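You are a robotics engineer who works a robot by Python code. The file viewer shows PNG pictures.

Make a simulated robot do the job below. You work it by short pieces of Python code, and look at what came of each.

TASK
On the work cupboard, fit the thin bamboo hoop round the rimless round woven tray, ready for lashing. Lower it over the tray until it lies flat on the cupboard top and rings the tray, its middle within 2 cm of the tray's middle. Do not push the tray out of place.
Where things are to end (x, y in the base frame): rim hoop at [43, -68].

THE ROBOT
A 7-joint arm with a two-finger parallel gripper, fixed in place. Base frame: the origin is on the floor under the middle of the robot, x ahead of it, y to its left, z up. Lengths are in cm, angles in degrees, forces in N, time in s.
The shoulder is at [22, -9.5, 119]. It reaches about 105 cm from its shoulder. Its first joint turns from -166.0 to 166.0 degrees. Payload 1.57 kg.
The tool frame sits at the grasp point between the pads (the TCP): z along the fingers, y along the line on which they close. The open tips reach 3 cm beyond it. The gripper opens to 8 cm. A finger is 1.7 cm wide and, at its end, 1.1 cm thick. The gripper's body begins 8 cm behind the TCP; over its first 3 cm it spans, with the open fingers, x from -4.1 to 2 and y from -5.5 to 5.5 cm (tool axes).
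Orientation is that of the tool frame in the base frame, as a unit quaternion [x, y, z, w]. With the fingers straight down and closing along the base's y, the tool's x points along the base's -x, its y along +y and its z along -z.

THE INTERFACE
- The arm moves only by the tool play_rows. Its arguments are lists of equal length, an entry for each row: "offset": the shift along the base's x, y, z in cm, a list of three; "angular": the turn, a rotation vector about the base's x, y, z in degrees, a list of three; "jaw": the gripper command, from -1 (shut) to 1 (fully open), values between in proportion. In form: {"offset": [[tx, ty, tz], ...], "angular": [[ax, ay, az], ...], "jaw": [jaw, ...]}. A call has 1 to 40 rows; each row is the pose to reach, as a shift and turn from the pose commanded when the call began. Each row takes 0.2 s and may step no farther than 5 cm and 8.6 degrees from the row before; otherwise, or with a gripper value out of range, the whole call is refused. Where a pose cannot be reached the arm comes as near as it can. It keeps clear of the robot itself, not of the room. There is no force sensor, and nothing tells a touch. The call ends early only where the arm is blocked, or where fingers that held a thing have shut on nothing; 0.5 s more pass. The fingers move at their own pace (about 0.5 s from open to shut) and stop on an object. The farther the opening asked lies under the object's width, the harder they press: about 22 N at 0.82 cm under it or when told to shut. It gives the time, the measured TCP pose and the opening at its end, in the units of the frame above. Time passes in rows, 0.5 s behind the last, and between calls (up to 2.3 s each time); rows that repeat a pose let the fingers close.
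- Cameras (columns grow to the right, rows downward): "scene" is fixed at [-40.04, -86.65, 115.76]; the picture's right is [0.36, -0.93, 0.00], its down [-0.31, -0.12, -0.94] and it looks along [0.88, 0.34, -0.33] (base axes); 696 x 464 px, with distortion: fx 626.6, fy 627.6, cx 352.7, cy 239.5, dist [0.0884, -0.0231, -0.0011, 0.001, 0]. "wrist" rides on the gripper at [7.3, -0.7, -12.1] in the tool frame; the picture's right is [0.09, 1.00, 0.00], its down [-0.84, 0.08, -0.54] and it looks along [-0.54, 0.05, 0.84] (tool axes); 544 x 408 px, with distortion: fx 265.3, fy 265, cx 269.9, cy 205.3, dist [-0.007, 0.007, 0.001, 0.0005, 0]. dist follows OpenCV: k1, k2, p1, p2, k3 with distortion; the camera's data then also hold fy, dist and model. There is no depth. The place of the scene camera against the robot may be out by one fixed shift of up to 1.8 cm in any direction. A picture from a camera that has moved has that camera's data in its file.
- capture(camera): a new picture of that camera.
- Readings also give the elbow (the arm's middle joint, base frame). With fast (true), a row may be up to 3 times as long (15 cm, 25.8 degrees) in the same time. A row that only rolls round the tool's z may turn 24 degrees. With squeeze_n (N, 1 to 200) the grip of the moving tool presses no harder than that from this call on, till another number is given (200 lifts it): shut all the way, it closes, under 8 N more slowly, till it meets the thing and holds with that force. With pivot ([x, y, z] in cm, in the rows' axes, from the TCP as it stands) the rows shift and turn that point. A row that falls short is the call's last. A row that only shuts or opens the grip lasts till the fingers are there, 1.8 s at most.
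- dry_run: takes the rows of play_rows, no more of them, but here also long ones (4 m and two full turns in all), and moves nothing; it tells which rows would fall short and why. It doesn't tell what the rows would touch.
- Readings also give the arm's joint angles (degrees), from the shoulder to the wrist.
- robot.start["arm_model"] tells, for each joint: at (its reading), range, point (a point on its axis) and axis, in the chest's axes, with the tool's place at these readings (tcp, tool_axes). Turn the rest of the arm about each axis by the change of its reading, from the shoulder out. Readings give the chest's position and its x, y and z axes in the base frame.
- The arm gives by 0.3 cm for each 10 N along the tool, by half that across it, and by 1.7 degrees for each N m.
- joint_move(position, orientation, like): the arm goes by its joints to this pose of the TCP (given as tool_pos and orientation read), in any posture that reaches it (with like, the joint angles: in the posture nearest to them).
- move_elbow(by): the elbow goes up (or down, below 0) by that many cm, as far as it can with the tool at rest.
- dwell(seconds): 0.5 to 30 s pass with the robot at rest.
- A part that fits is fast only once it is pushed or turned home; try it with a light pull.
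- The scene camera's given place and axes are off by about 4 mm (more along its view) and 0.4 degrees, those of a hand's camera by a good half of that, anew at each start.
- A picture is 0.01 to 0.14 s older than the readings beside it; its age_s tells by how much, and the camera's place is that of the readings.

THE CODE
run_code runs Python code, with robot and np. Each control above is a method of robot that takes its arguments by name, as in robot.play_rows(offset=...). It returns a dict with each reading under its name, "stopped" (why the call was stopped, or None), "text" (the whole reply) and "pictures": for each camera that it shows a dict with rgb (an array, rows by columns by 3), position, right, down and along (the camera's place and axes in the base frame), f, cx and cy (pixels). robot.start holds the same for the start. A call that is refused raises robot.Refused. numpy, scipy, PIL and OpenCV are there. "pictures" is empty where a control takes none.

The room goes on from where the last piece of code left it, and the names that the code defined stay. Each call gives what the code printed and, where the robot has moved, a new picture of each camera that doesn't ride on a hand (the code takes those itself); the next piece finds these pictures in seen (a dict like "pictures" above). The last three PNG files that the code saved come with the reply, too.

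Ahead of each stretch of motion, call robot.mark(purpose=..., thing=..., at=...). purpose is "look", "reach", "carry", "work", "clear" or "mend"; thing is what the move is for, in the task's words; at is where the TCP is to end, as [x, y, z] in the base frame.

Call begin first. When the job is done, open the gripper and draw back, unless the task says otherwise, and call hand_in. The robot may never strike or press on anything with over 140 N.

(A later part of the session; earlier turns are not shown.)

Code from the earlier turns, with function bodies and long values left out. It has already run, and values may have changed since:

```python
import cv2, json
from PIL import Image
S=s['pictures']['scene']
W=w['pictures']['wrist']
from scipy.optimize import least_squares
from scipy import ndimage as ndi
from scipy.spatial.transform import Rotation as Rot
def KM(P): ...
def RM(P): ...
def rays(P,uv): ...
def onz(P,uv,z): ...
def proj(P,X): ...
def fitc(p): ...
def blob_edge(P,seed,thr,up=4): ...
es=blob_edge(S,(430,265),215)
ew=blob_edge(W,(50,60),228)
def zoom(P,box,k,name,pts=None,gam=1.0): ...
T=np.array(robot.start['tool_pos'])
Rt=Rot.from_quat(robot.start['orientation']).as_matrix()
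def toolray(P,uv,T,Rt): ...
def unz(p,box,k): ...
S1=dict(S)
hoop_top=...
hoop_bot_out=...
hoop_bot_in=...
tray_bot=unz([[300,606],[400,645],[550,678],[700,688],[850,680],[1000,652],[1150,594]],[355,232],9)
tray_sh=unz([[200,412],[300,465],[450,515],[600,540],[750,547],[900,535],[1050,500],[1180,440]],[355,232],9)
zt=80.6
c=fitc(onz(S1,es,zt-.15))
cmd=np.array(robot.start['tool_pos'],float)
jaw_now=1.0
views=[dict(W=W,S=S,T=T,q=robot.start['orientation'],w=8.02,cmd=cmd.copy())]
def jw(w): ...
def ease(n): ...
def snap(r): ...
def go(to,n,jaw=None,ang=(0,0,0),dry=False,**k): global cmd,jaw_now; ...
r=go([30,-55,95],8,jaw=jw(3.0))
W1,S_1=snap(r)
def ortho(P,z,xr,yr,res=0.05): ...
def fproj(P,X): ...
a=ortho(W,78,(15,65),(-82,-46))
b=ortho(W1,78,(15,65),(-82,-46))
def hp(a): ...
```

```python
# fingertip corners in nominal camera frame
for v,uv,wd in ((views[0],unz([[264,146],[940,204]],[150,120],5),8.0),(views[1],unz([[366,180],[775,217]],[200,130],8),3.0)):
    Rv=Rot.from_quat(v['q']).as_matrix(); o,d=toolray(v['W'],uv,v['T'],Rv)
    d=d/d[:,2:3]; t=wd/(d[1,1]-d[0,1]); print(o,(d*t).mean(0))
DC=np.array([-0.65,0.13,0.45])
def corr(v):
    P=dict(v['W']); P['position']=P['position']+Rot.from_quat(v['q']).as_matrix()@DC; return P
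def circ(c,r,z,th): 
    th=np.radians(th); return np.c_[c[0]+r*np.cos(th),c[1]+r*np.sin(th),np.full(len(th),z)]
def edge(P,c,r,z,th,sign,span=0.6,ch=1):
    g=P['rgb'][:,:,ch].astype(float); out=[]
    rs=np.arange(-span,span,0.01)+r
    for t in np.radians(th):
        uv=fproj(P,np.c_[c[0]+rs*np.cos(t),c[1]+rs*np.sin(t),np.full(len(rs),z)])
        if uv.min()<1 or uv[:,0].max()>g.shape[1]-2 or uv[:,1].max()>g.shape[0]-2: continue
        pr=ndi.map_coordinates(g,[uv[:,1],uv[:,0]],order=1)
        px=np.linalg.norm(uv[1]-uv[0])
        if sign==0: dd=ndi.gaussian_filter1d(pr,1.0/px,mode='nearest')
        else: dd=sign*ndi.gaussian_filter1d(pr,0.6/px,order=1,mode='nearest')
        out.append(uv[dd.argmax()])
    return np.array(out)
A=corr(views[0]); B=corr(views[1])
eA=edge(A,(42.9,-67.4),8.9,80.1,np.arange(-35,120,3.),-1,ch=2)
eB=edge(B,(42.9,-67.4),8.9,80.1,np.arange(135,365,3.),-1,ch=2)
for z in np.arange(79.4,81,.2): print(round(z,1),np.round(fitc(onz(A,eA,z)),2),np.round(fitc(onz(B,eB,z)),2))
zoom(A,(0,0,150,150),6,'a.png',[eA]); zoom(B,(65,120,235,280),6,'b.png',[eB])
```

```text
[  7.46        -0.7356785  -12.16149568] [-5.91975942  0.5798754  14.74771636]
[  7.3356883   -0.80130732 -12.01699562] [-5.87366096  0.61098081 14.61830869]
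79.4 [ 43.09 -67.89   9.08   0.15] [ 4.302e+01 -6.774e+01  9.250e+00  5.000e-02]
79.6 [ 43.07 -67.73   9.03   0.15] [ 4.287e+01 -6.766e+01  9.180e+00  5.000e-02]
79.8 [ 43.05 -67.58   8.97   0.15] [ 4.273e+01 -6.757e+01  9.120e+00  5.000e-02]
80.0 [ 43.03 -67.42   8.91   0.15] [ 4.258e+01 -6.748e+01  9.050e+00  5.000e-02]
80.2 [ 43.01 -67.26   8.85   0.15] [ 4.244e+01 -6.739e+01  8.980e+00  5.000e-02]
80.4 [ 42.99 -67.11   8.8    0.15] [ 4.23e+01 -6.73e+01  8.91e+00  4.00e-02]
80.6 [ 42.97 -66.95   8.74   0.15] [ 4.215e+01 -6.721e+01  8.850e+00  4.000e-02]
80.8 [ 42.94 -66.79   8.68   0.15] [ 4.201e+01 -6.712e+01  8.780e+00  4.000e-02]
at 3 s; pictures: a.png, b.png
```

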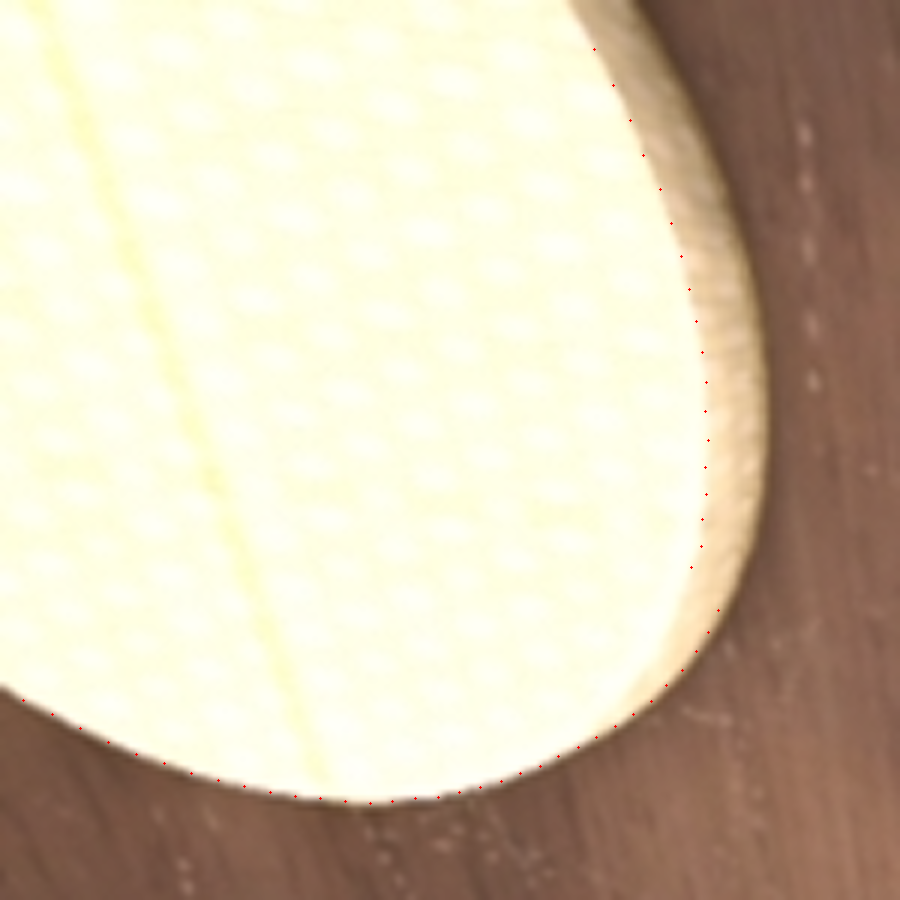

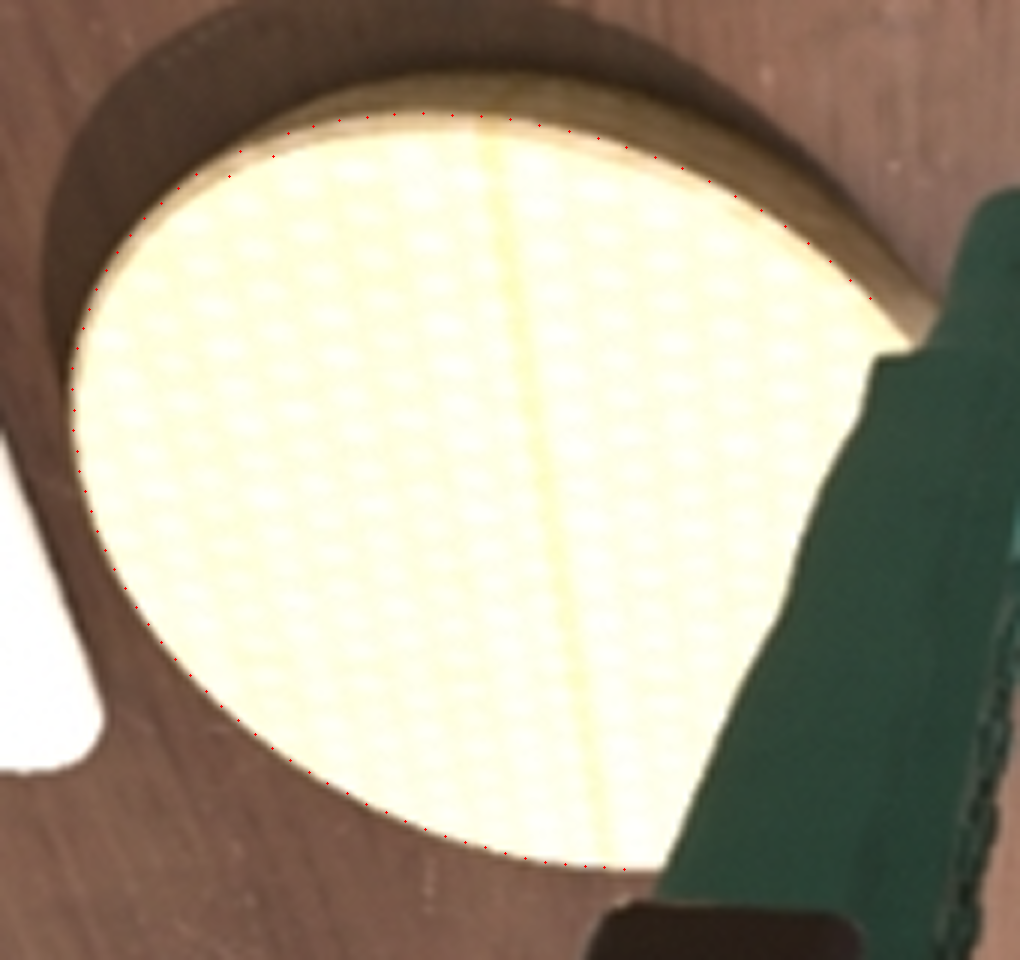

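```python
np.set_printoptions(suppress=True,precision=3)
hB=edge(B,(18.1,-71.5),9.5,78.9,np.arange(-50,24,3.),0,span=.8)
for z in (78.7,78.9,79.1): print(z,np.round(fitc(onz(B,hB,z)),2))
T1=views[1]['T']
tips1=[T1+[dx,sy*dy,-3] for sy in(-1,1) for dy in (1.5,2.6) for dx in(-.8,.8)]
zoom(S_1,(275,165,355,220),14,'a.png',[proj(S1,tips1)],gam=.7)
zoom(B,(0,0,220,90),6,'b.png',[hB])
Image.fromarray(np.hstack([ortho(dict(S1,rgb=S_1['rgb']),77.7,(5,55),(-84,-48)),ortho(B,77.7,(5,55),(-84,-48))])).save('c.png')
```

```text
78.7 [ 17.98 -71.25   9.44   0.01]
78.9 [ 18.02 -71.14   9.37   0.01]
79.1 [ 18.06 -71.03   9.3    0.01]
at 3 s; pictures: a.png, b.png, c.png
```

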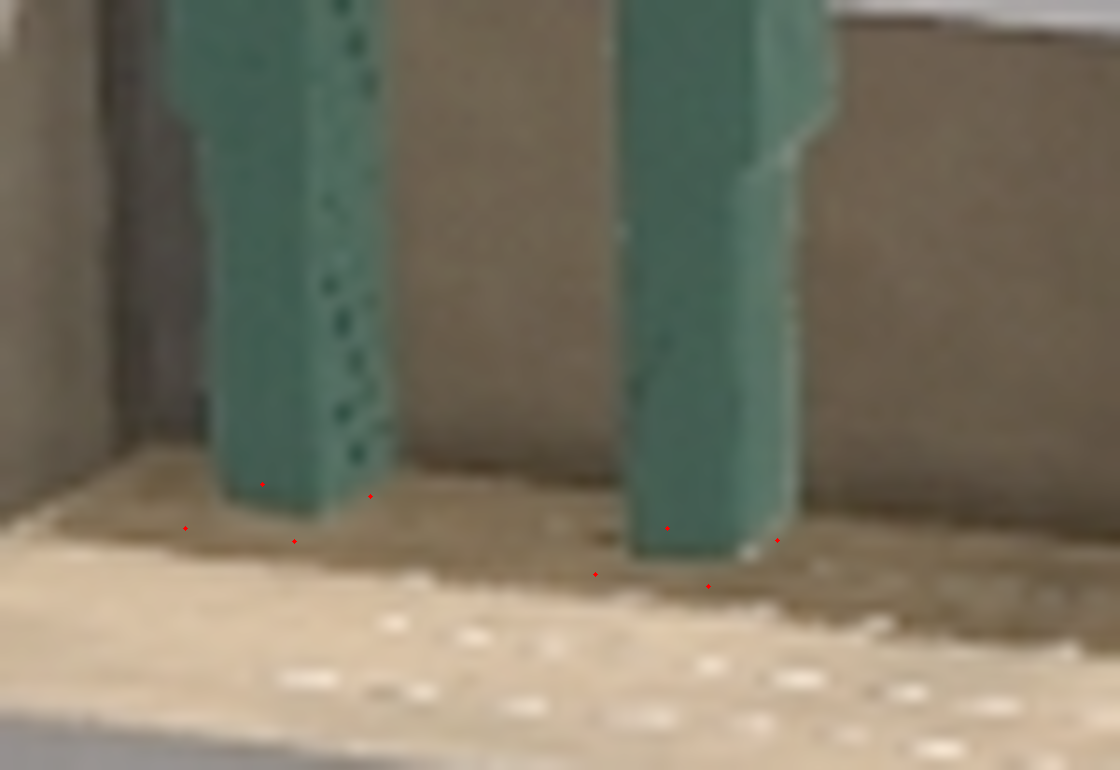

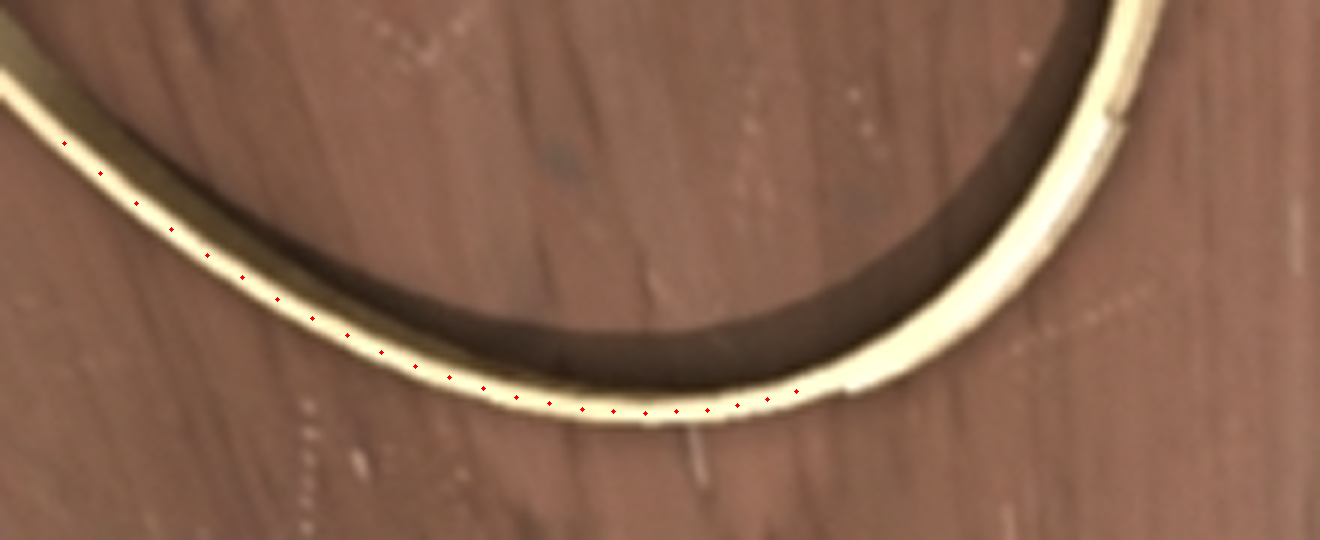

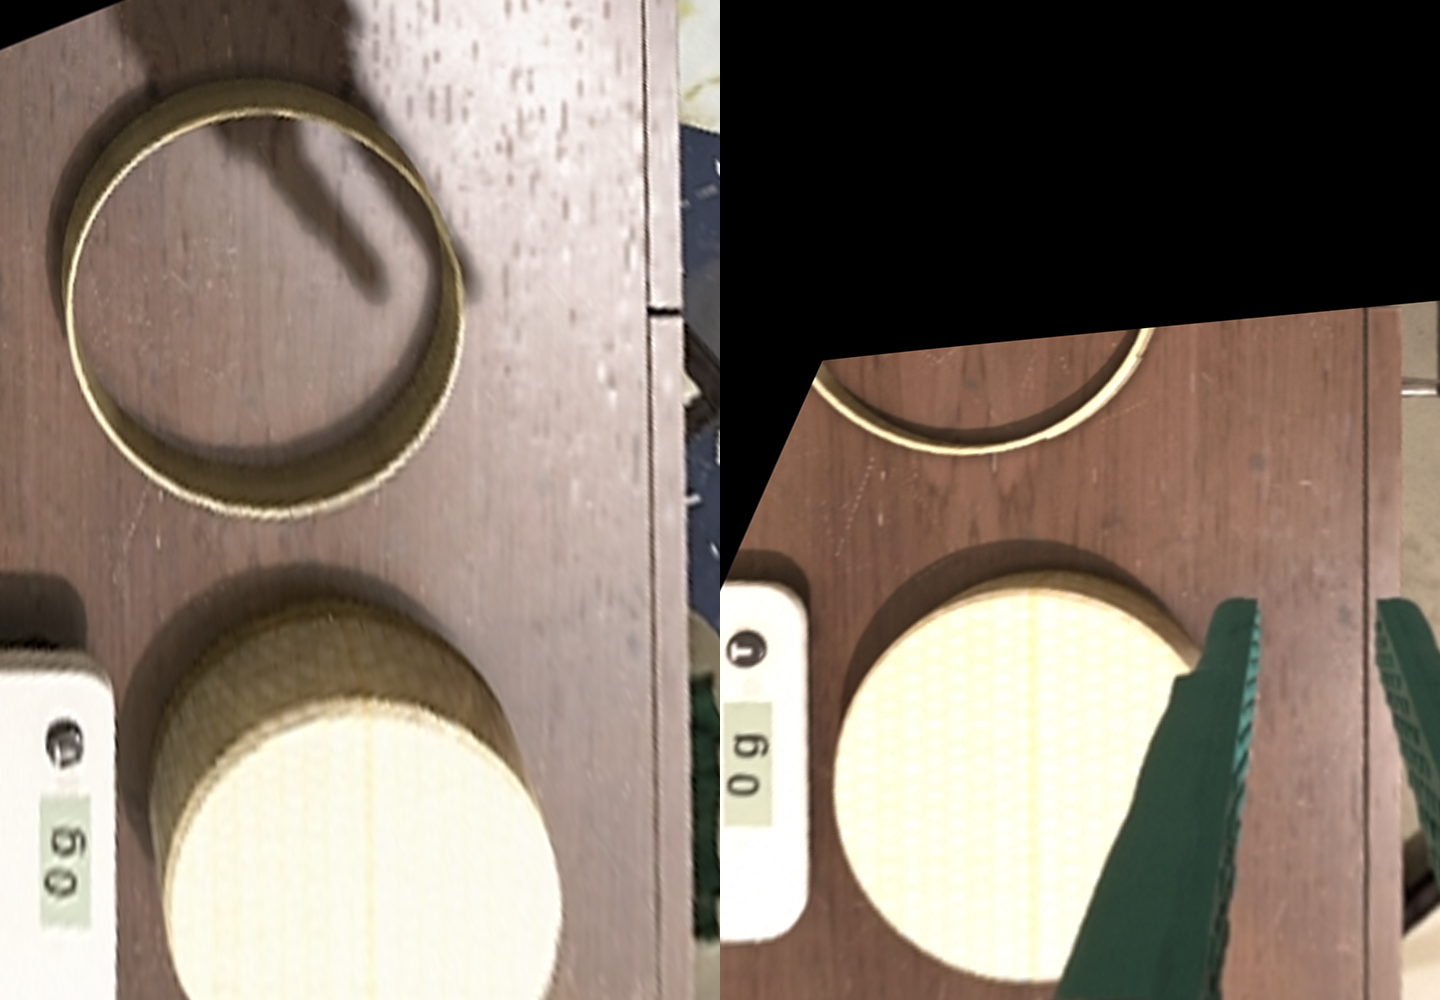

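```python
def path(pts,n,jaw=None,ang=(0,0,0),dry=False,**k):
    # Bezier through control points, eased
    global cmd,jaw_now
    from math import comb
    C=np.array([cmd]+list(pts),float); m=len(C)-1; e=ease(n); j=jaw_now if jaw is None else jaw
    Pp=[sum(comb(m,i)*t**i*(1-t)**(m-i)*C[i] for i in range(m+1))-cmd for t in e]
    a=dict(offset=[p.tolist() for p in Pp],angular=[(np.array(ang,float)*x).tolist() for x in e],jaw=[float(jaw_now+(j-jaw_now)*x) for x in e])
    if dry: return robot.dry_run(**a)
    r=robot.play_rows(**a,**k); cmd=C[-1].copy(); jaw_now=j
    return r
robot.mark(purpose='reach',thing='thin bamboo hoop',at=[18,-61.8,81.2])
r=path([[18,-61.9,90],[18,-61.9,84.5]],9,jaw=jw(2.2))
W2,S_2=snap(r)
zoom(S_2,(290,290,400,400),10,'a.png',gam=.7)
```

```text
time_s: 5.2
tool_pos: [17.9, -61.58, 84.56]
orientation: [-0.001, 1.0, 0.002, 0.002]
gripper_width: 2.32
joint angles: [96.5, 51.7, 2.3, 110.8, -10.4, 20.3, -95.3]
elbow: [17.88, -45.92, 142.54]
joints allow a turn about the tool's z of: [350.0, -120.0]
chest position: [22.08, -0.31, 118.84]
chest axes: [[1.0, -0.0001, -0.0006], [0.0001, 1.0, 0.0019], [0.0006, -0.0019, 1.0]] None
at 5 s; pictures: scene, w.png, a.png
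```

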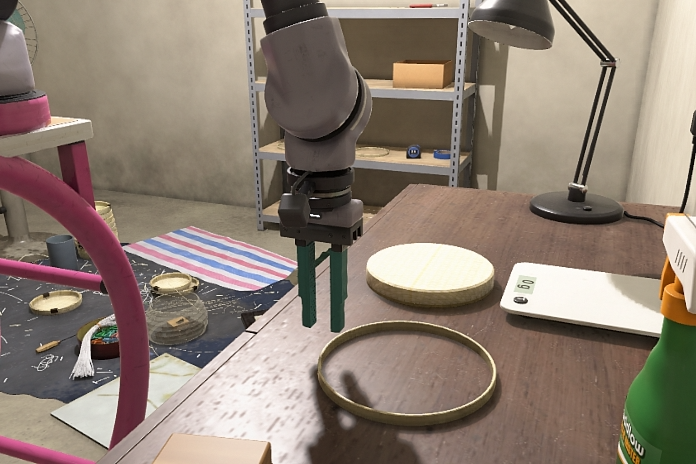

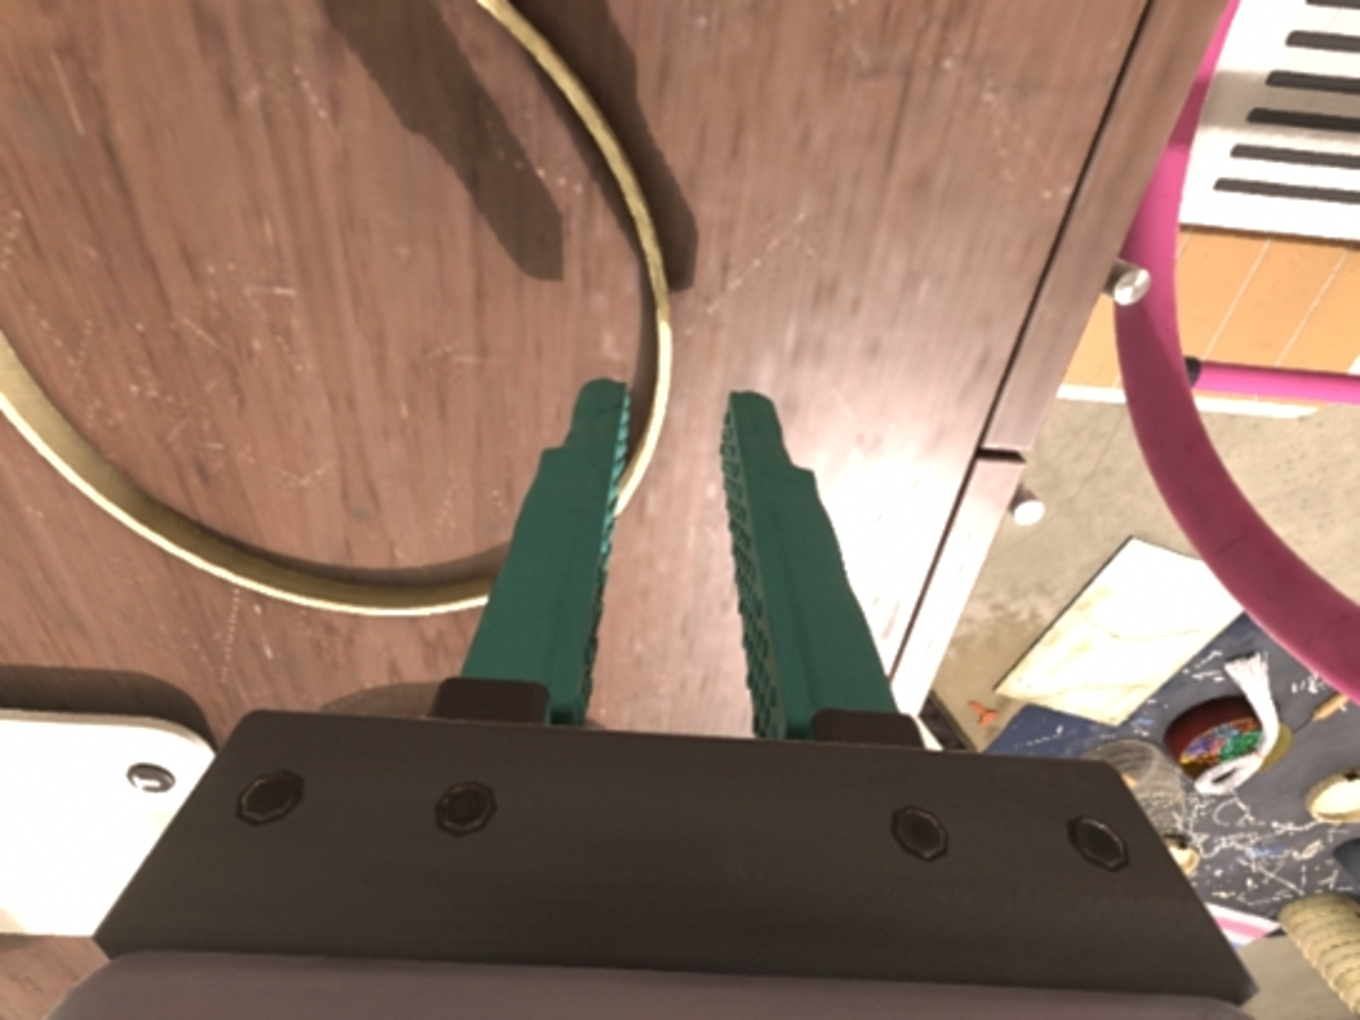

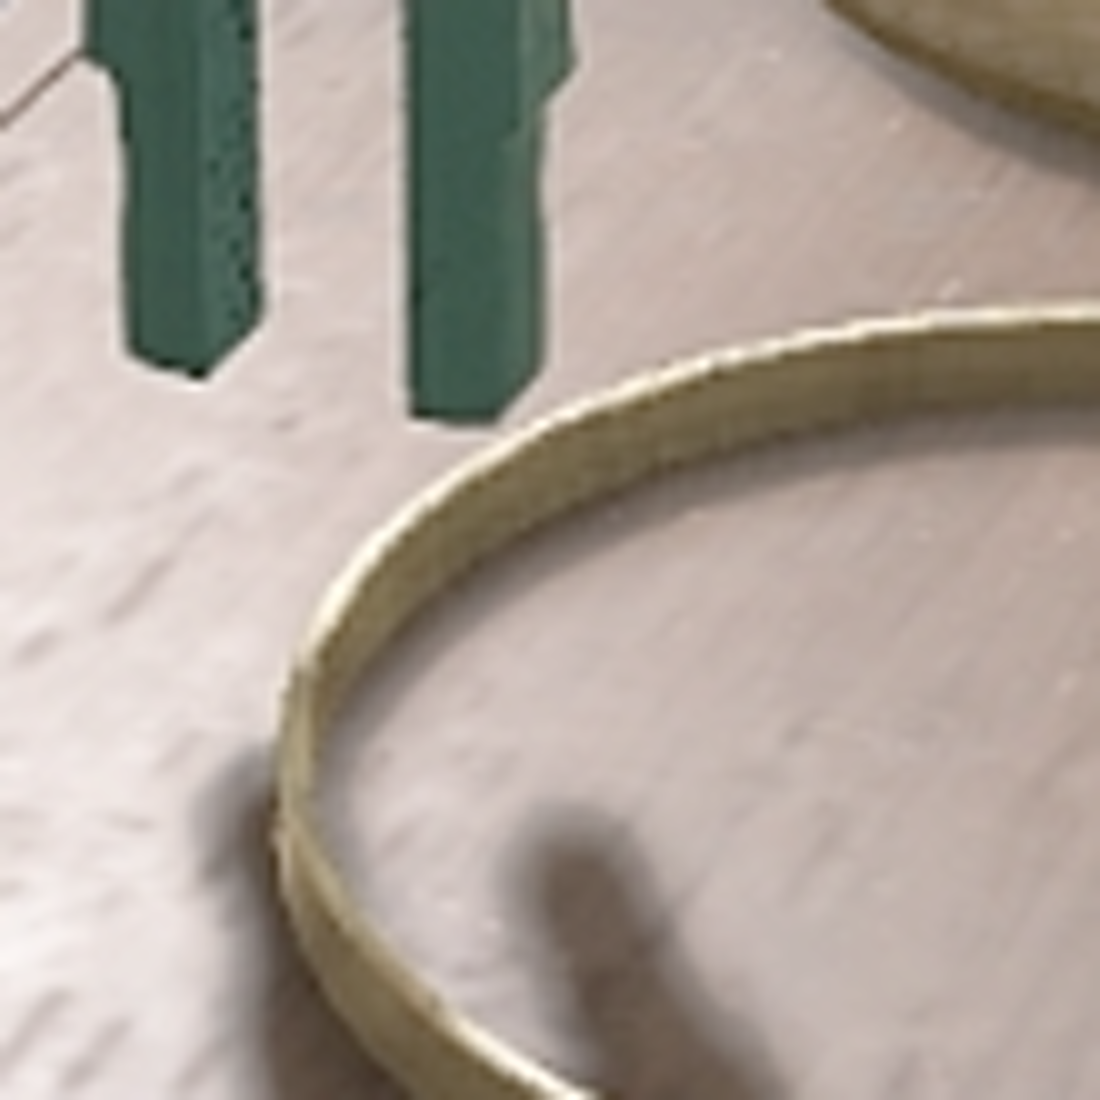

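```python
C=corr(views[2])
hC=edge(C,(18.1,-71.3),9.45,78.7,np.r_[np.arange(-60,15,3.),np.arange(66,135,3.)],0,span=.5)
for z in (78.3,78.5,78.7,78.9): print(z,np.round(fitc(onz(C,hC,z)),2),np.round(fitc(onz(B,hB,z)),2))
h=fitc(onz(S1,hoop_top,79.2))
hS=edge(S1,h[:2],h[2],79.2,np.r_[np.arange(-290,20,4.)],0,span=.6)
t=fitc(onz(S1,np.r_[tray_sh,es[es[:,1]<262]],80.4)); print(t)
tS=edge(S1,t[:2],t[2],80.4,np.arange(0,360,4.),-1,span=.7,ch=0)
tB=edge(B,(42.8,-67.6),9.15,79.7,np.arange(135,365,3.),-1,ch=0,span=.4)
tA=edge(A,(42.9,-67.6),9.15,79.7,np.arange(-35,15,3.),-1,ch=0,span=.4)
zoom(C,(0,0,320,270),4,'a.png',[hC]); zoom(S,(305,232,505,432),6,'b.png',[hS,tS]); zoom(C,(220,100,330,200),10,'c.png')
```

```text
78.3 [ 18.15 -71.46   9.65   0.01] [ 17.9  -71.48   9.57   0.01]
78.5 [ 18.07 -71.35   9.54   0.01] [ 17.94 -71.37   9.5    0.01]
78.7 [ 17.99 -71.25   9.43   0.01] [ 17.98 -71.25   9.44   0.01]
78.9 [ 17.91 -71.15   9.32   0.01] [ 18.02 -71.14   9.37   0.01]
(np.float64(43.97219655234371), np.float64(-67.37144886697608), np.float64(9.112956830227358), np.float64(0.12907348952904402))
at 5 s; pictures: a.png, b.png, c.png
```

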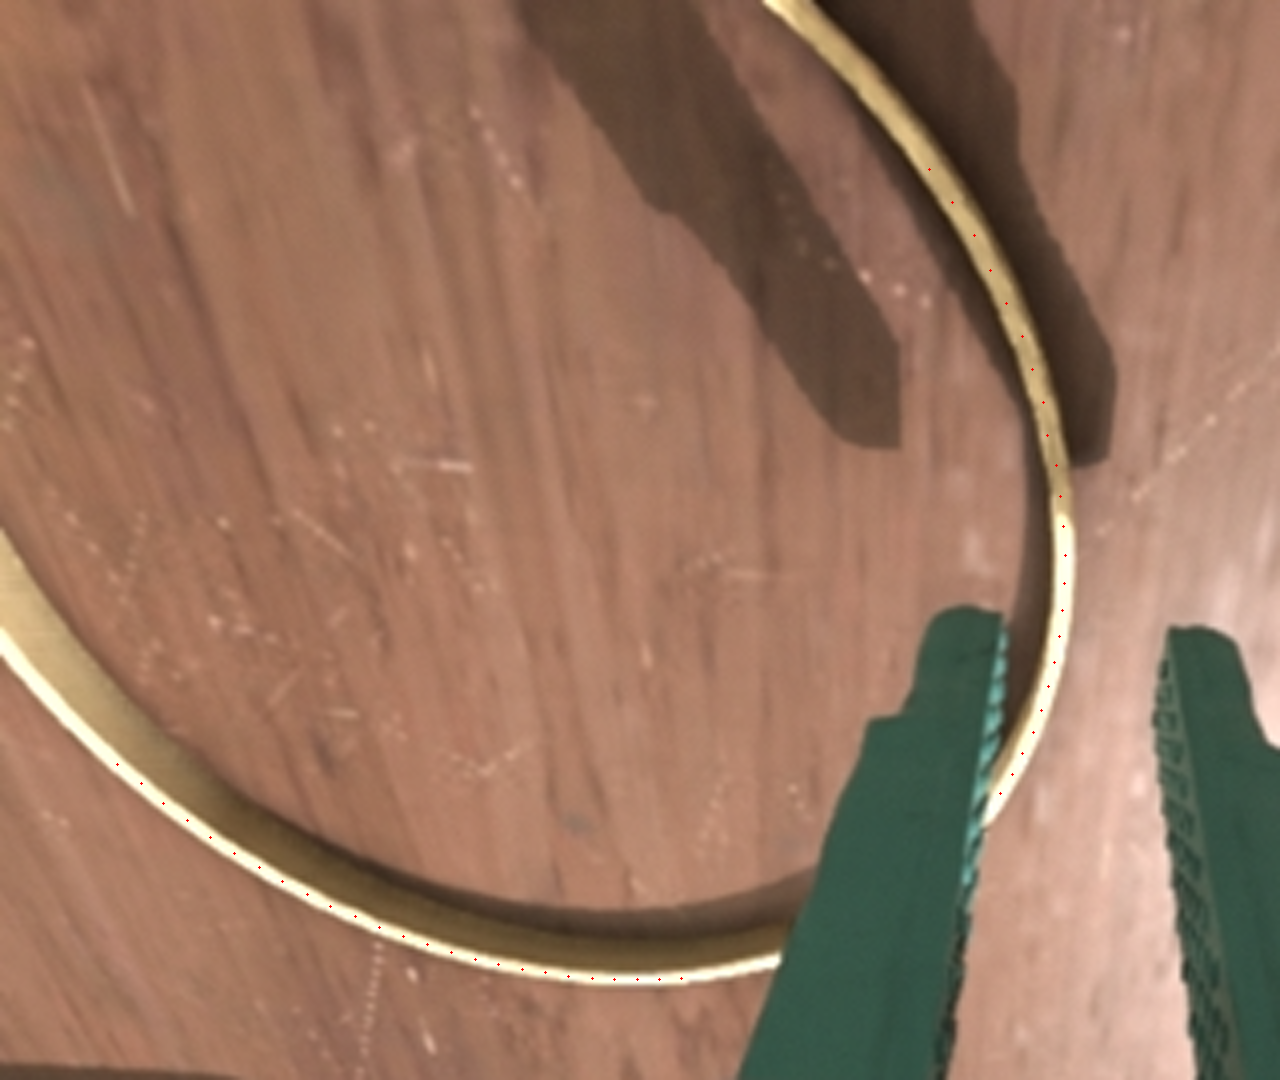

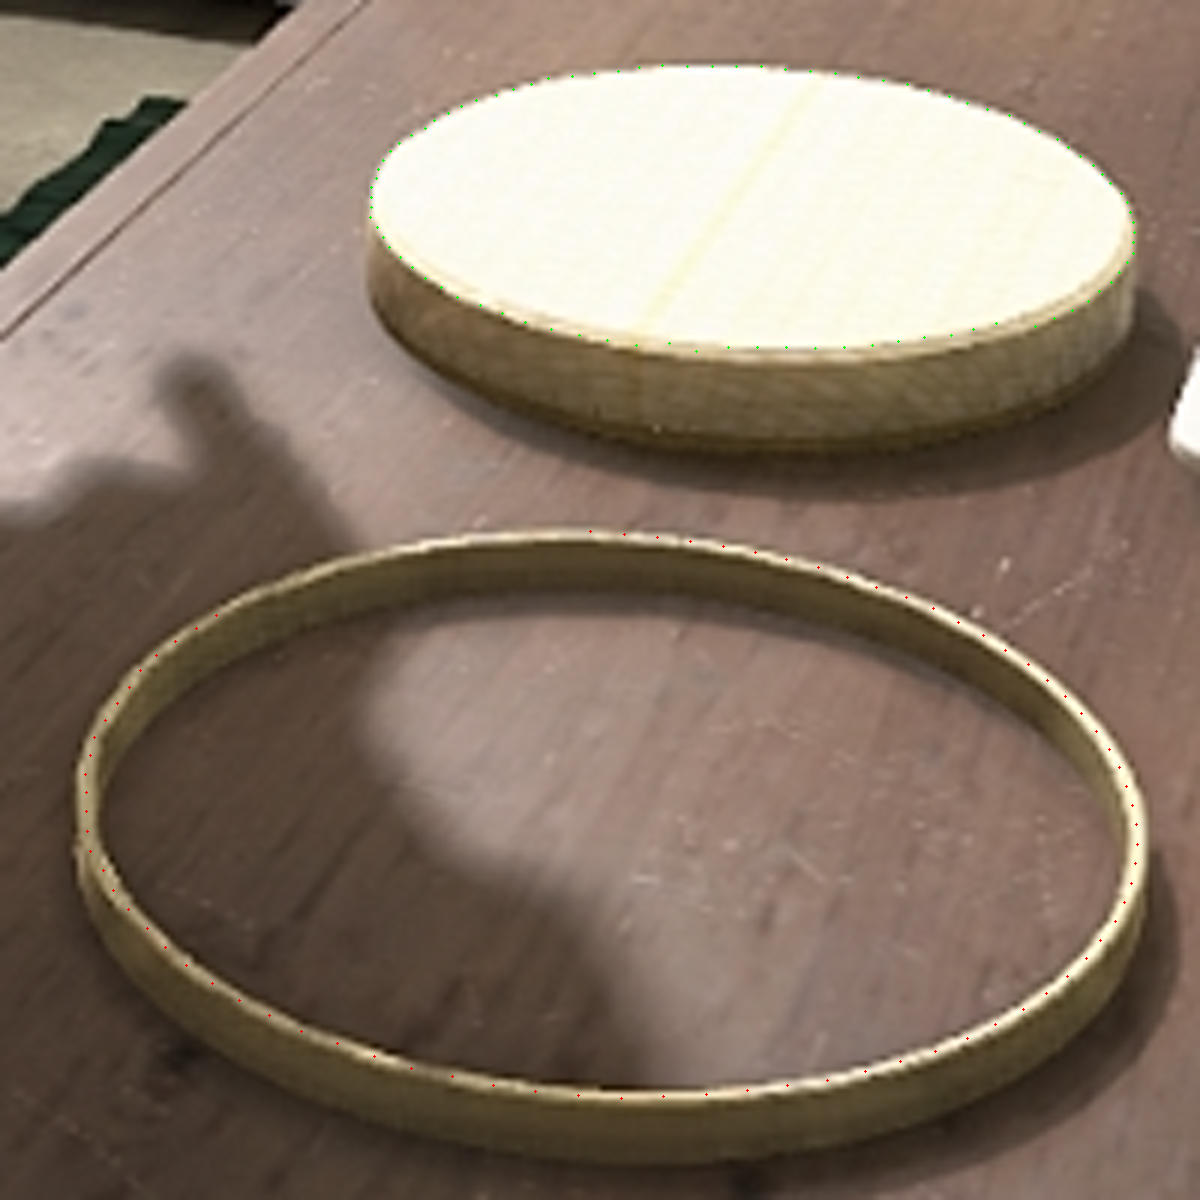

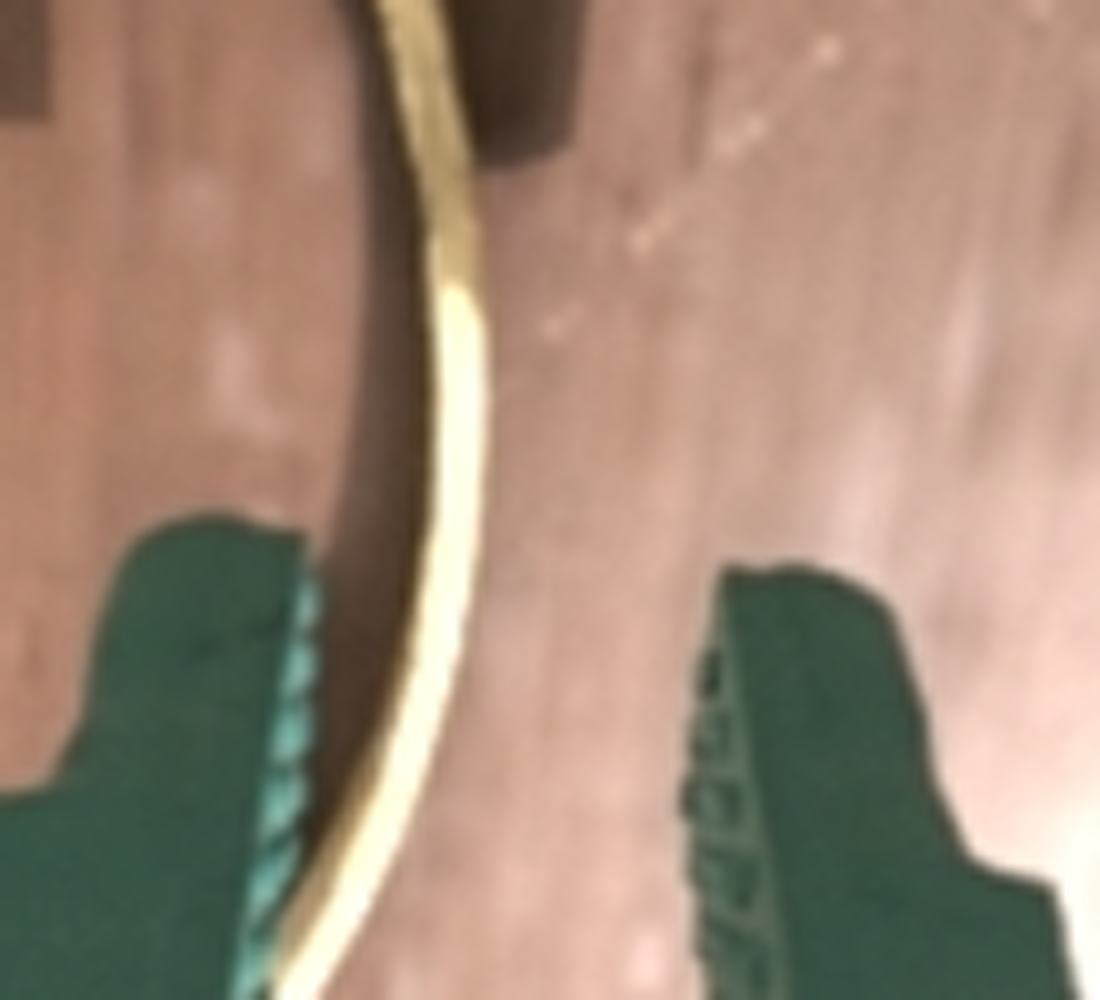

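```python
tipW={0:unz([[264,146],[940,204]],[150,120],5),1:unz([[366,180],[775,217]],[200,130],8),2:unz([[309,534],[722,566]],[220,100],10)}
tipS={1:unz([[628,553],[318,519]],[275,165],14),2:unz([[410,416],[206,382]],[290,290],10),0:unz([[880,628],[312,583]],[230,90],12)}
RC0=RM(W)@Rt   # camera axes in tool frame
print(RC0, RM(W1)@Rot.from_quat(views[1]['q']).as_matrix(), RM(W2)@Rot.from_quat(views[2]['q']).as_matrix())
RC0=np.mean([RM(v['W'])@Rot.from_quat(v['q']).as_matrix() for v in views],0); RC0=Rot.from_matrix(RC0).as_matrix()
PC0=np.array([7.3,-0.7,-12.1])
def toolpose(v):
    Rv=RM(v['W']).T@RC0; return v['W']['position']-Rv@PC0, Rv
for v in views: print(toolpose(v)[0],v['T'],v['cmd'],(Rot.from_matrix(toolpose(v)[1])*Rot.from_quat([0,1,0,0]).inv()).as_rotvec(degrees=True))
def mk(P,pos,R): 
    Q=dict(P); Q['position']=pos; Q['right'],Q['down'],Q['along']=R; return Q
def rv(a): return Rot.from_rotvec(a,degrees=True).as_matrix()
def build(x):
    Sx=mk(S,S['position']+x[0:3],RM(S)@rv(x[3:6]).T); Ws=[];Ts=[]
    for i,v in enumerate(views[:3]):
        Tv,Rv=toolpose(v); e=x[22+6*i:28+6*i]; Tv=(Tv+v['T'])/2+e[:3]; Rv=rv(e[3:])@Rv
        Ws.append(mk(v['W'],Tv+Rv@(PC0+x[6:9]),RC0@rv(x[9:12]).T@Rv.T)); Ts.append((Tv,Rv))
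    return Sx,Ws,Ts
def cres(P,uv,c):
    p=onz(P,uv,c[3]); d=p[:,:2]-c[:2]; n=np.linalg.norm(d,axis=1); u=d/n[:,None]
    q=np.c_[c[:2]+u*c[2],p[:,2]]; a=fproj(P,q); b=fproj(P,q+0.01*np.c_[-u[:,1],u[:,0],0*n])-a; b/=np.linalg.norm(b,axis=1)[:,None]
    e=uv-a; return e[:,0]*b[:,1]-e[:,1]*b[:,0]
tB2=edge(B,(42.8,-67.6),9.15,79.7,np.arange(135,200,3.),-1,ch=0,span=.4)
tB3=edge(B,(42.8,-67.6),9.15,79.7,np.arange(235,365,3.),-1,ch=0,span=.4)
tS2=tS[tS[:,1]<255]
def res(x):
    Sx,Ws,Ts=build(x); r=[]
    r+= [x[0:3]/1.2,x[3:6]/.4,x[6:9]/.3,x[9:12]/.25,[(x[20]-.1)/.15,(x[21]-.8)/.15]]
    for i in range(3):
        e=x[22+6*i:28+6*i]; r+=[e[:3]/.06,e[3:]/.12]
        hw=views[i]['w']/2+x[20]; tp=Ts[i][0]+np.array([[x[21],-hw,3],[x[21],hw,3]])@Ts[i][1].T
        r+=[(fproj(Ws[i],tp)-tipW[i]).ravel()/.5,(fproj(Sx,tp)-tipS[i]).ravel()/.5]
    h=x[12:16]; t=x[16:20]
    r+=[cres(Sx,hS,h)/.7,cres(Ws[1],hB,h)/.5,cres(Ws[2],hC,h)/.5]
    r+=[cres(Sx,tray_sh,t)/.7,cres(Sx,tS2,t+[0,0,-.25,.25])/2,cres(Ws[1],tB2,t)/1,cres(Ws[1],tB3,t)/2,cres(Ws[0],tA,t)/2]
    return np.concatenate(r)
x0=np.zeros(40); x0[:3]=[0,-1,-1.4]; x0[12:22]=[18,-71.25,9.43,78.9,42.8,-67.6,9.1,79.9,.1,.8]
o=least_squares(res,x0); X=o.x; sd=np.sqrt(np.diag(np.linalg.inv(o.jac.T@o.jac)))
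for n,a,b in(('S',0,6),('W',6,12),('hoop',12,16),('tray',16,20),('tip',20,22),('v0',22,28),('v1',28,34),('v2',34,40)): print(n,X[a:b],sd[a:b])
print(o.cost,len(o.fun))
SX,Ws,Ts=build(X); print(Ts[2][0])
h=X[12:16]; t=X[16:20]
for dz in(1.1,1.2,1.3,1.4):
    p=onz(SX,hoop_bot_out,h[3]-dz); q=onz(SX,hoop_bot_in,h[3]-dz)
    print('  ',dz,np.hypot(p[:,0]-h[0],p[:,1]-h[1]).mean().round(2),np.hypot(q[:,0]-h[0],q[:,1]-h[1]).mean().round(2))
th=np.arange(0,360,2.)
zoom(S,(355,232,505,318),9,'a.png',[fproj(SX,circ(t,t[2],t[3],th)),fproj(SX,circ(t,t[2]-.25,t[3]+.25,th)),fproj(SX,circ(t,t[2],h[3]-1.2+.25,th))],gam=.8)
```

```text
[[ 0.092  0.996  0.001]
 [-0.837  0.078 -0.542]
 [-0.539  0.049  0.841]] [[ 0.092  0.996 -0.   ]
 [-0.836  0.077 -0.543]
 [-0.541  0.05   0.84 ]] [[ 0.09   0.996  0.   ]
 [-0.838  0.076 -0.541]
 [-0.538  0.049  0.841]]
[ 46.44  -42.493  99.421] [ 46.6  -42.45  99.36] [ 46.6  -42.45  99.36] [ 0.057 -0.001  0.037]
[ 29.98  -54.848  95.117] [ 30.   -54.76  95.19] [ 30. -55.  95.] [0.163 0.041 0.14 ]
[ 17.842 -61.563  84.583] [ 17.9  -61.58  84.56] [ 18.  -61.9  84.5] [ 0.239 -0.154  0.053]
S [-0.293 -0.857 -0.366 -0.068  0.841 -0.111] [0.286 0.213 0.207 0.111 0.107 0.143]
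W [-0.342  0.075 -0.038 -0.061 -0.02   0.085] [0.139 0.054 0.082 0.16  0.169 0.16 ]
hoop [ 17.708 -71.333   9.459  79.11 ] [0.151 0.069 0.038 0.08 ]
tray [ 42.468 -67.632   9.126  80.324] [0.177 0.086 0.045 0.086]
tip [0.096 0.882] [0.015 0.134]
v0 [-0.025  0.022 -0.034  0.033  0.022 -0.031] [0.057 0.055 0.052 0.111 0.117 0.115]
v1 [ 0.041 -0.022  0.046 -0.001 -0.001  0.005] [0.049 0.045 0.045 0.1   0.107 0.107]
v2 [-0.015  0.002 -0.011 -0.025 -0.01  -0.01 ] [0.053 0.051 0.051 0.106 0.112 0.115]
17.74454713412505 329
[ 17.856 -61.57   84.56 ]
   1.1 9.66 9.29
   1.2 9.55 9.44
   1.3 9.45 9.6
   1.4 9.34 9.75
at 5 s; pictures: a.png
```

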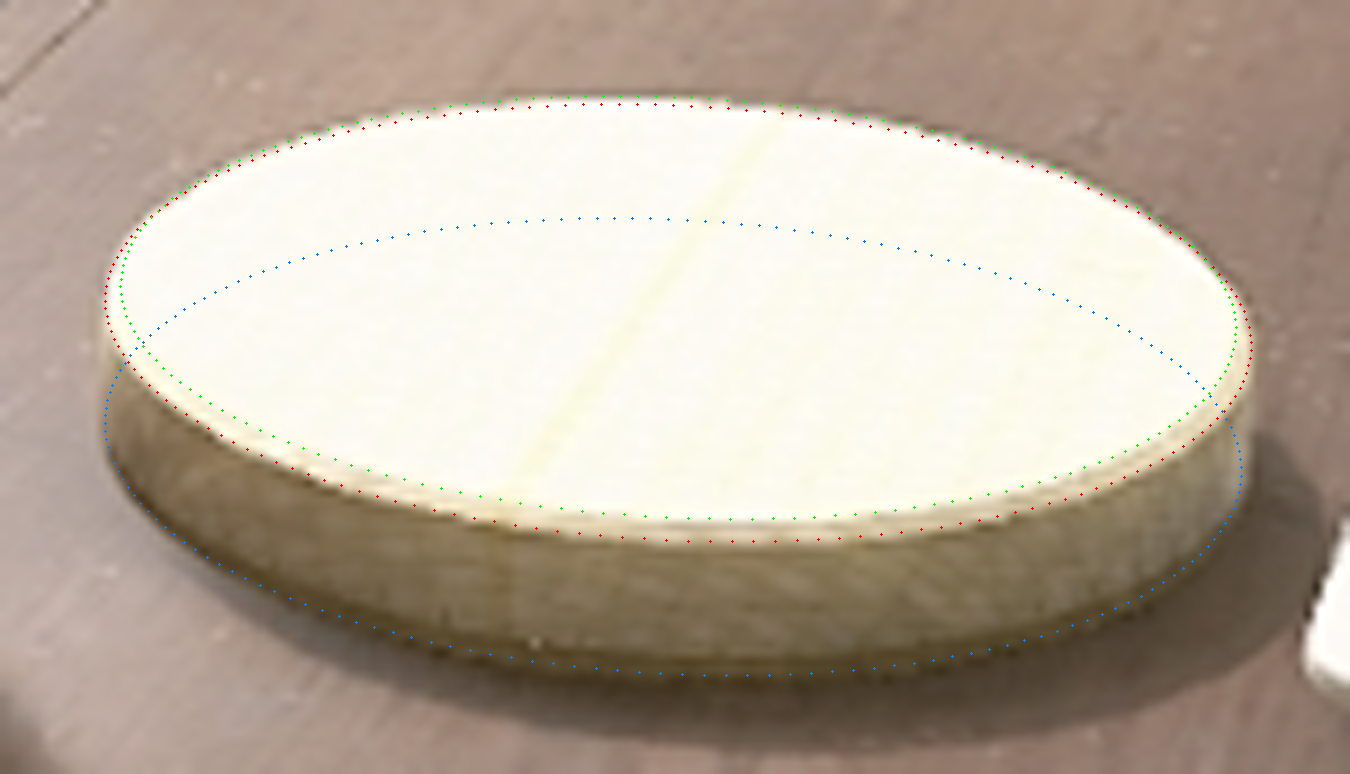

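```python
Sav=dict(SX); Sav['rgb']=np.mean([v['S']['rgb'] for v in views],0).astype(np.uint8)
th=np.arange(0,360,1.)
pp=[fproj(SX,circ(t,t[2],t[3],th)),fproj(SX,circ(t,t[2]-.25,t[3]+.25,th)),fproj(SX,circ(t,t[2],78.3,th))]
zoom(Sav,(358,255,392,300),20,'l.png',pp,gam=.8); zoom(Sav,(468,255,502,300),20,'r.png',pp,gam=.8)
Image.fromarray(np.hstack([np.array(Image.open('l.png')),np.array(Image.open('r.png'))])).save('a.png')
for i,box,k,nm in((0,(60,0,150,140),8,'b.png'),(1,(70,120,230,220),8,'c.png')):
    P=Ws[i]; zoom(P,box,k,nm,[fproj(P,circ(t,t[2],t[3],th)),fproj(P,circ(t,t[2]-.25,t[3]+.25,th)),fproj(P,circ(t,t[2],78.3,th))],gam=1.5 if i==0 else 1)
```

```text
at 5 s; pictures: a.png, b.png, c.png
```

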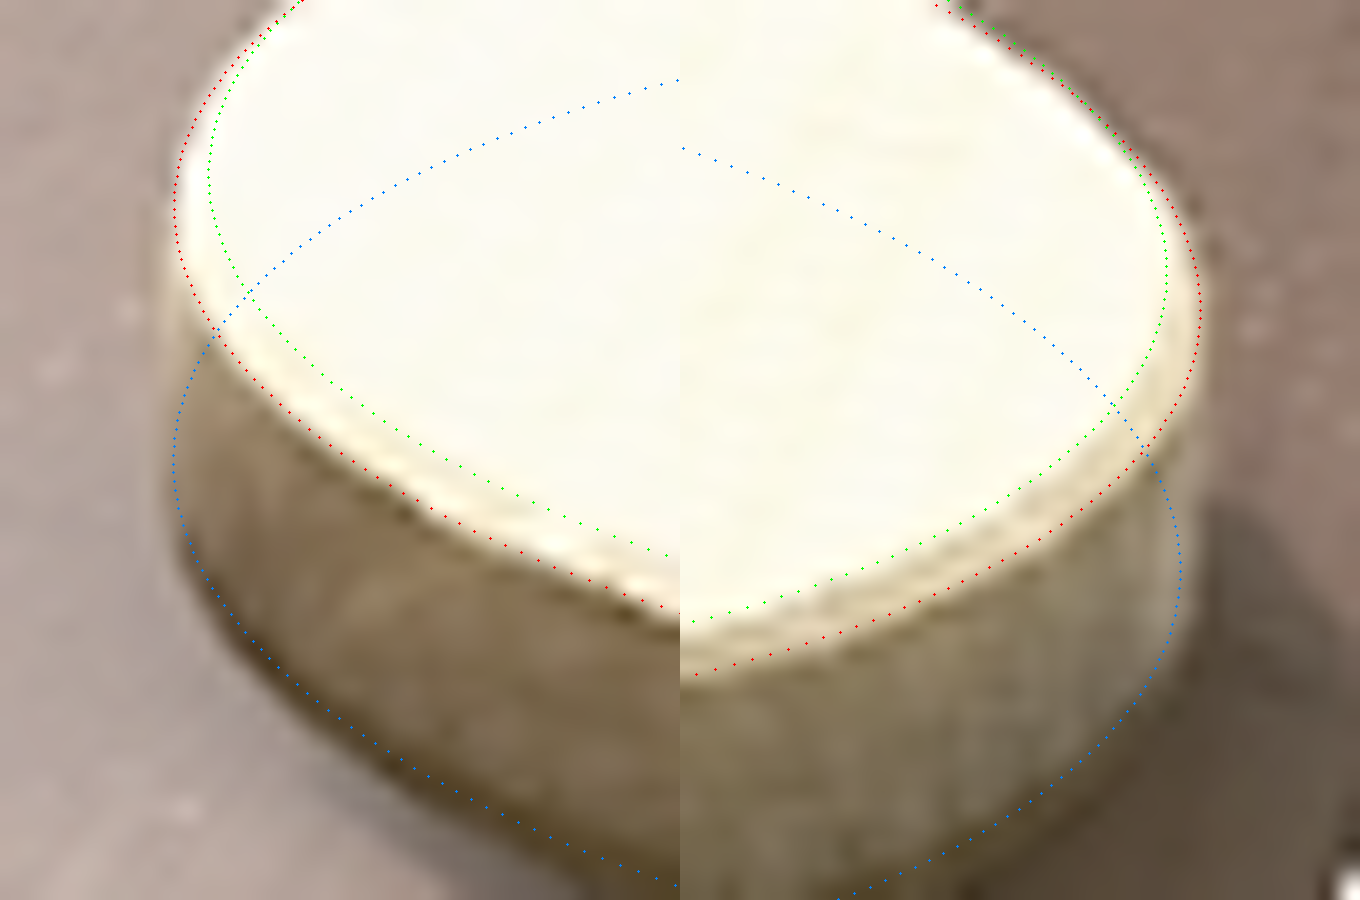

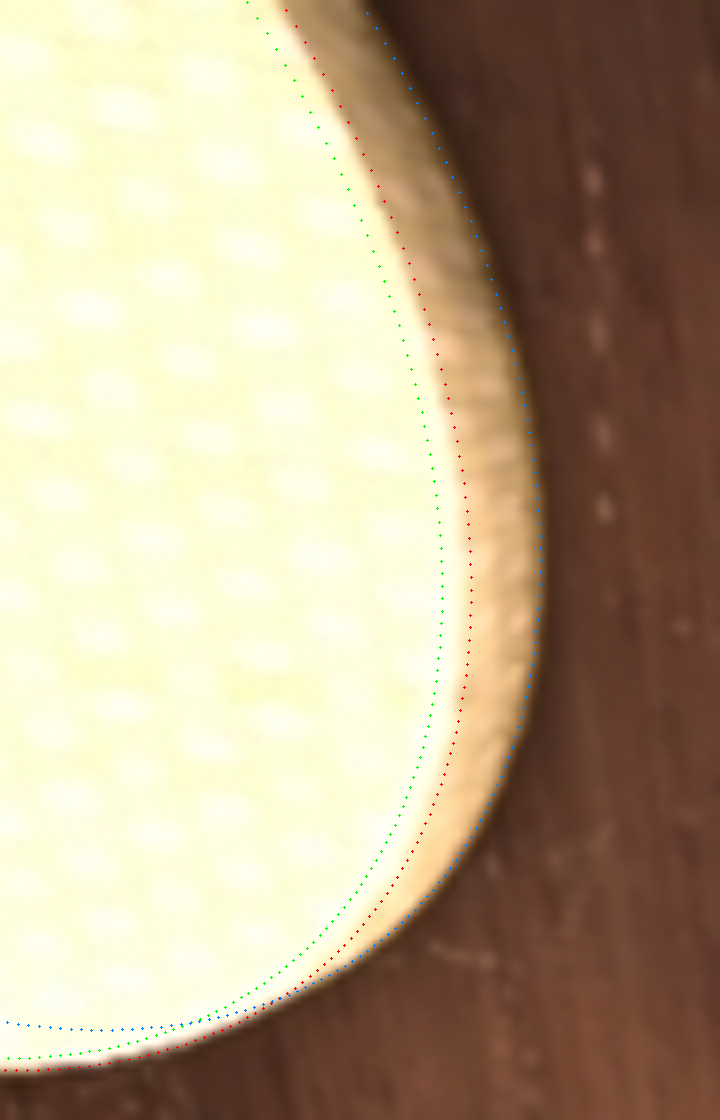

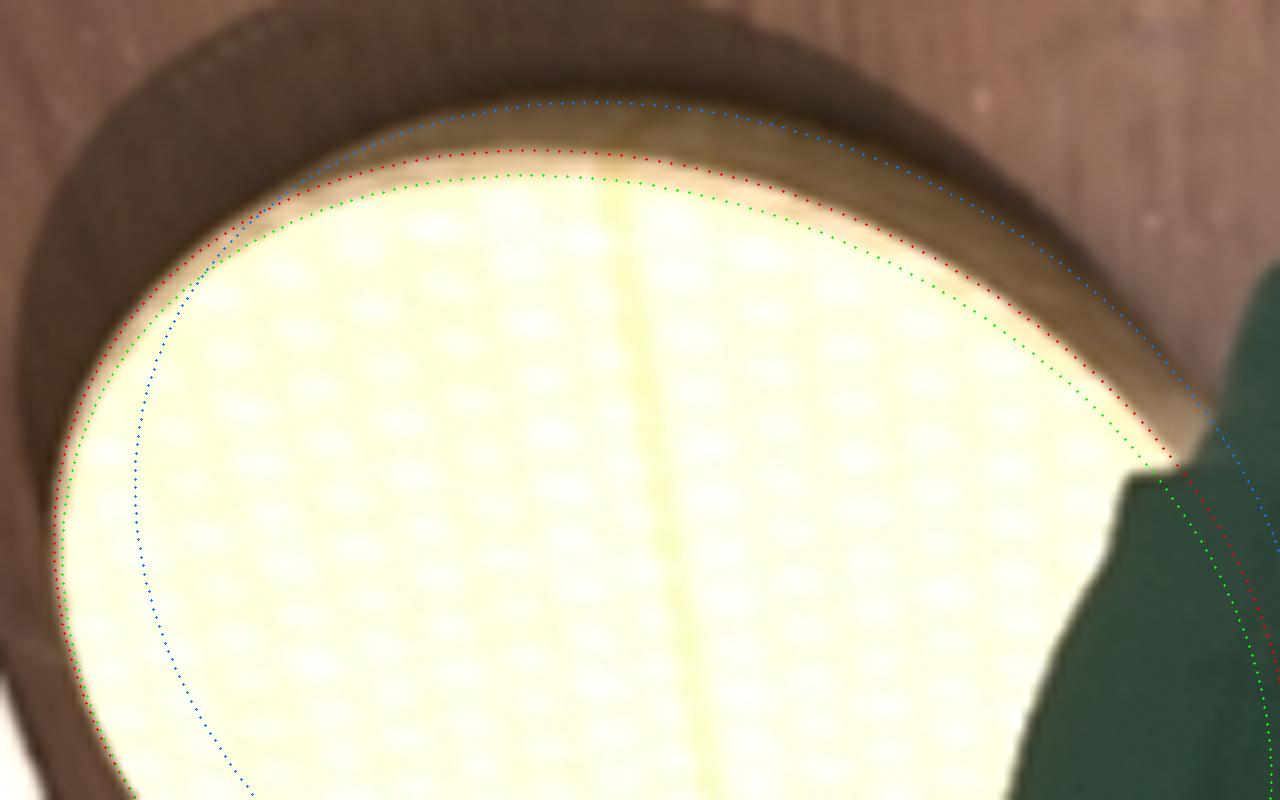

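```python
def wcam(v):
    Tv,Rv=toolpose(v); Tv=(Tv+v['T'])/2
    return mk(v['W'],Tv+Rv@(PC0+X[6:9]),RC0@rv(X[9:12]).T@Rv.T),Tv,Rv
def scam(v): return dict(SX,rgb=v['S']['rgb'])
def tipc(v):
    _,Tv,Rv=wcam(v); hw=v['w']/2+X[20]; return Tv+np.array([[X[21],-hw,3],[X[21],hw,3]])@Rv.T
robot.mark(purpose='reach',thing='thin bamboo hoop',at=[17.7,-61.87,81.55])
r=go(cmd+[-0.14,-0.28,-3.0],4,jaw=jw(1.6))
snap(r); v=views[-1]; D,Tv,Rv=wcam(v); print(Tv)
hD=edge(D,h[:2],h[2],h[3],np.r_[np.arange(-50,5,3.),np.arange(75,135,3.)],0,span=.5)
for z in (78.9,79.1,79.3): print(z,np.round(fitc(onz(D,hD,z)),2),np.round(fitc(onz(Ws[2],hC,z)),2))
zoom(scam(v),(290,310,380,400),12,'a.png',[fproj(SX,tipc(v)),fproj(SX,circ(h,h[2],h[3],np.arange(0,360,5.)))],gam=.7)
zoom(D,(220,100,330,200),10,'b.png',[fproj(D,tipc(v)),fproj(D,circ(h,h[2],h[3],np.arange(0,360,5.)))])
```

```text
time_s: 6.5
tool_pos: [17.62, -61.86, 81.44]
orientation: [-0.001, 1.0, 0.003, 0.001]
gripper_width: 1.57
joint angles: [96.5, 55.7, 2.0, 108.7, -10.3, 18.4, -94.6]
elbow: [17.73, -47.2, 139.99]
joints allow a turn about the tool's z of: [350.0, -120.0]
chest position: [22.09, -0.31, 118.84]
chest axes: [[1.0, 0.0, -0.0006], [0.0, 1.0, 0.0019], [0.0006, -0.0019, 1.0]] None
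[ 17.637 -61.939  81.455]
78.9 [ 17.77 -71.38   9.52   0.01] [ 17.79 -71.44   9.57   0.01]
79.1 [ 17.67 -71.26   9.39   0.01] [ 17.71 -71.34   9.46   0.01]
79.3 [ 17.57 -71.14   9.26   0.01] [ 17.64 -71.23   9.36   0.01]
at 6 s; pictures: scene, w.png, a.png, b.png
```

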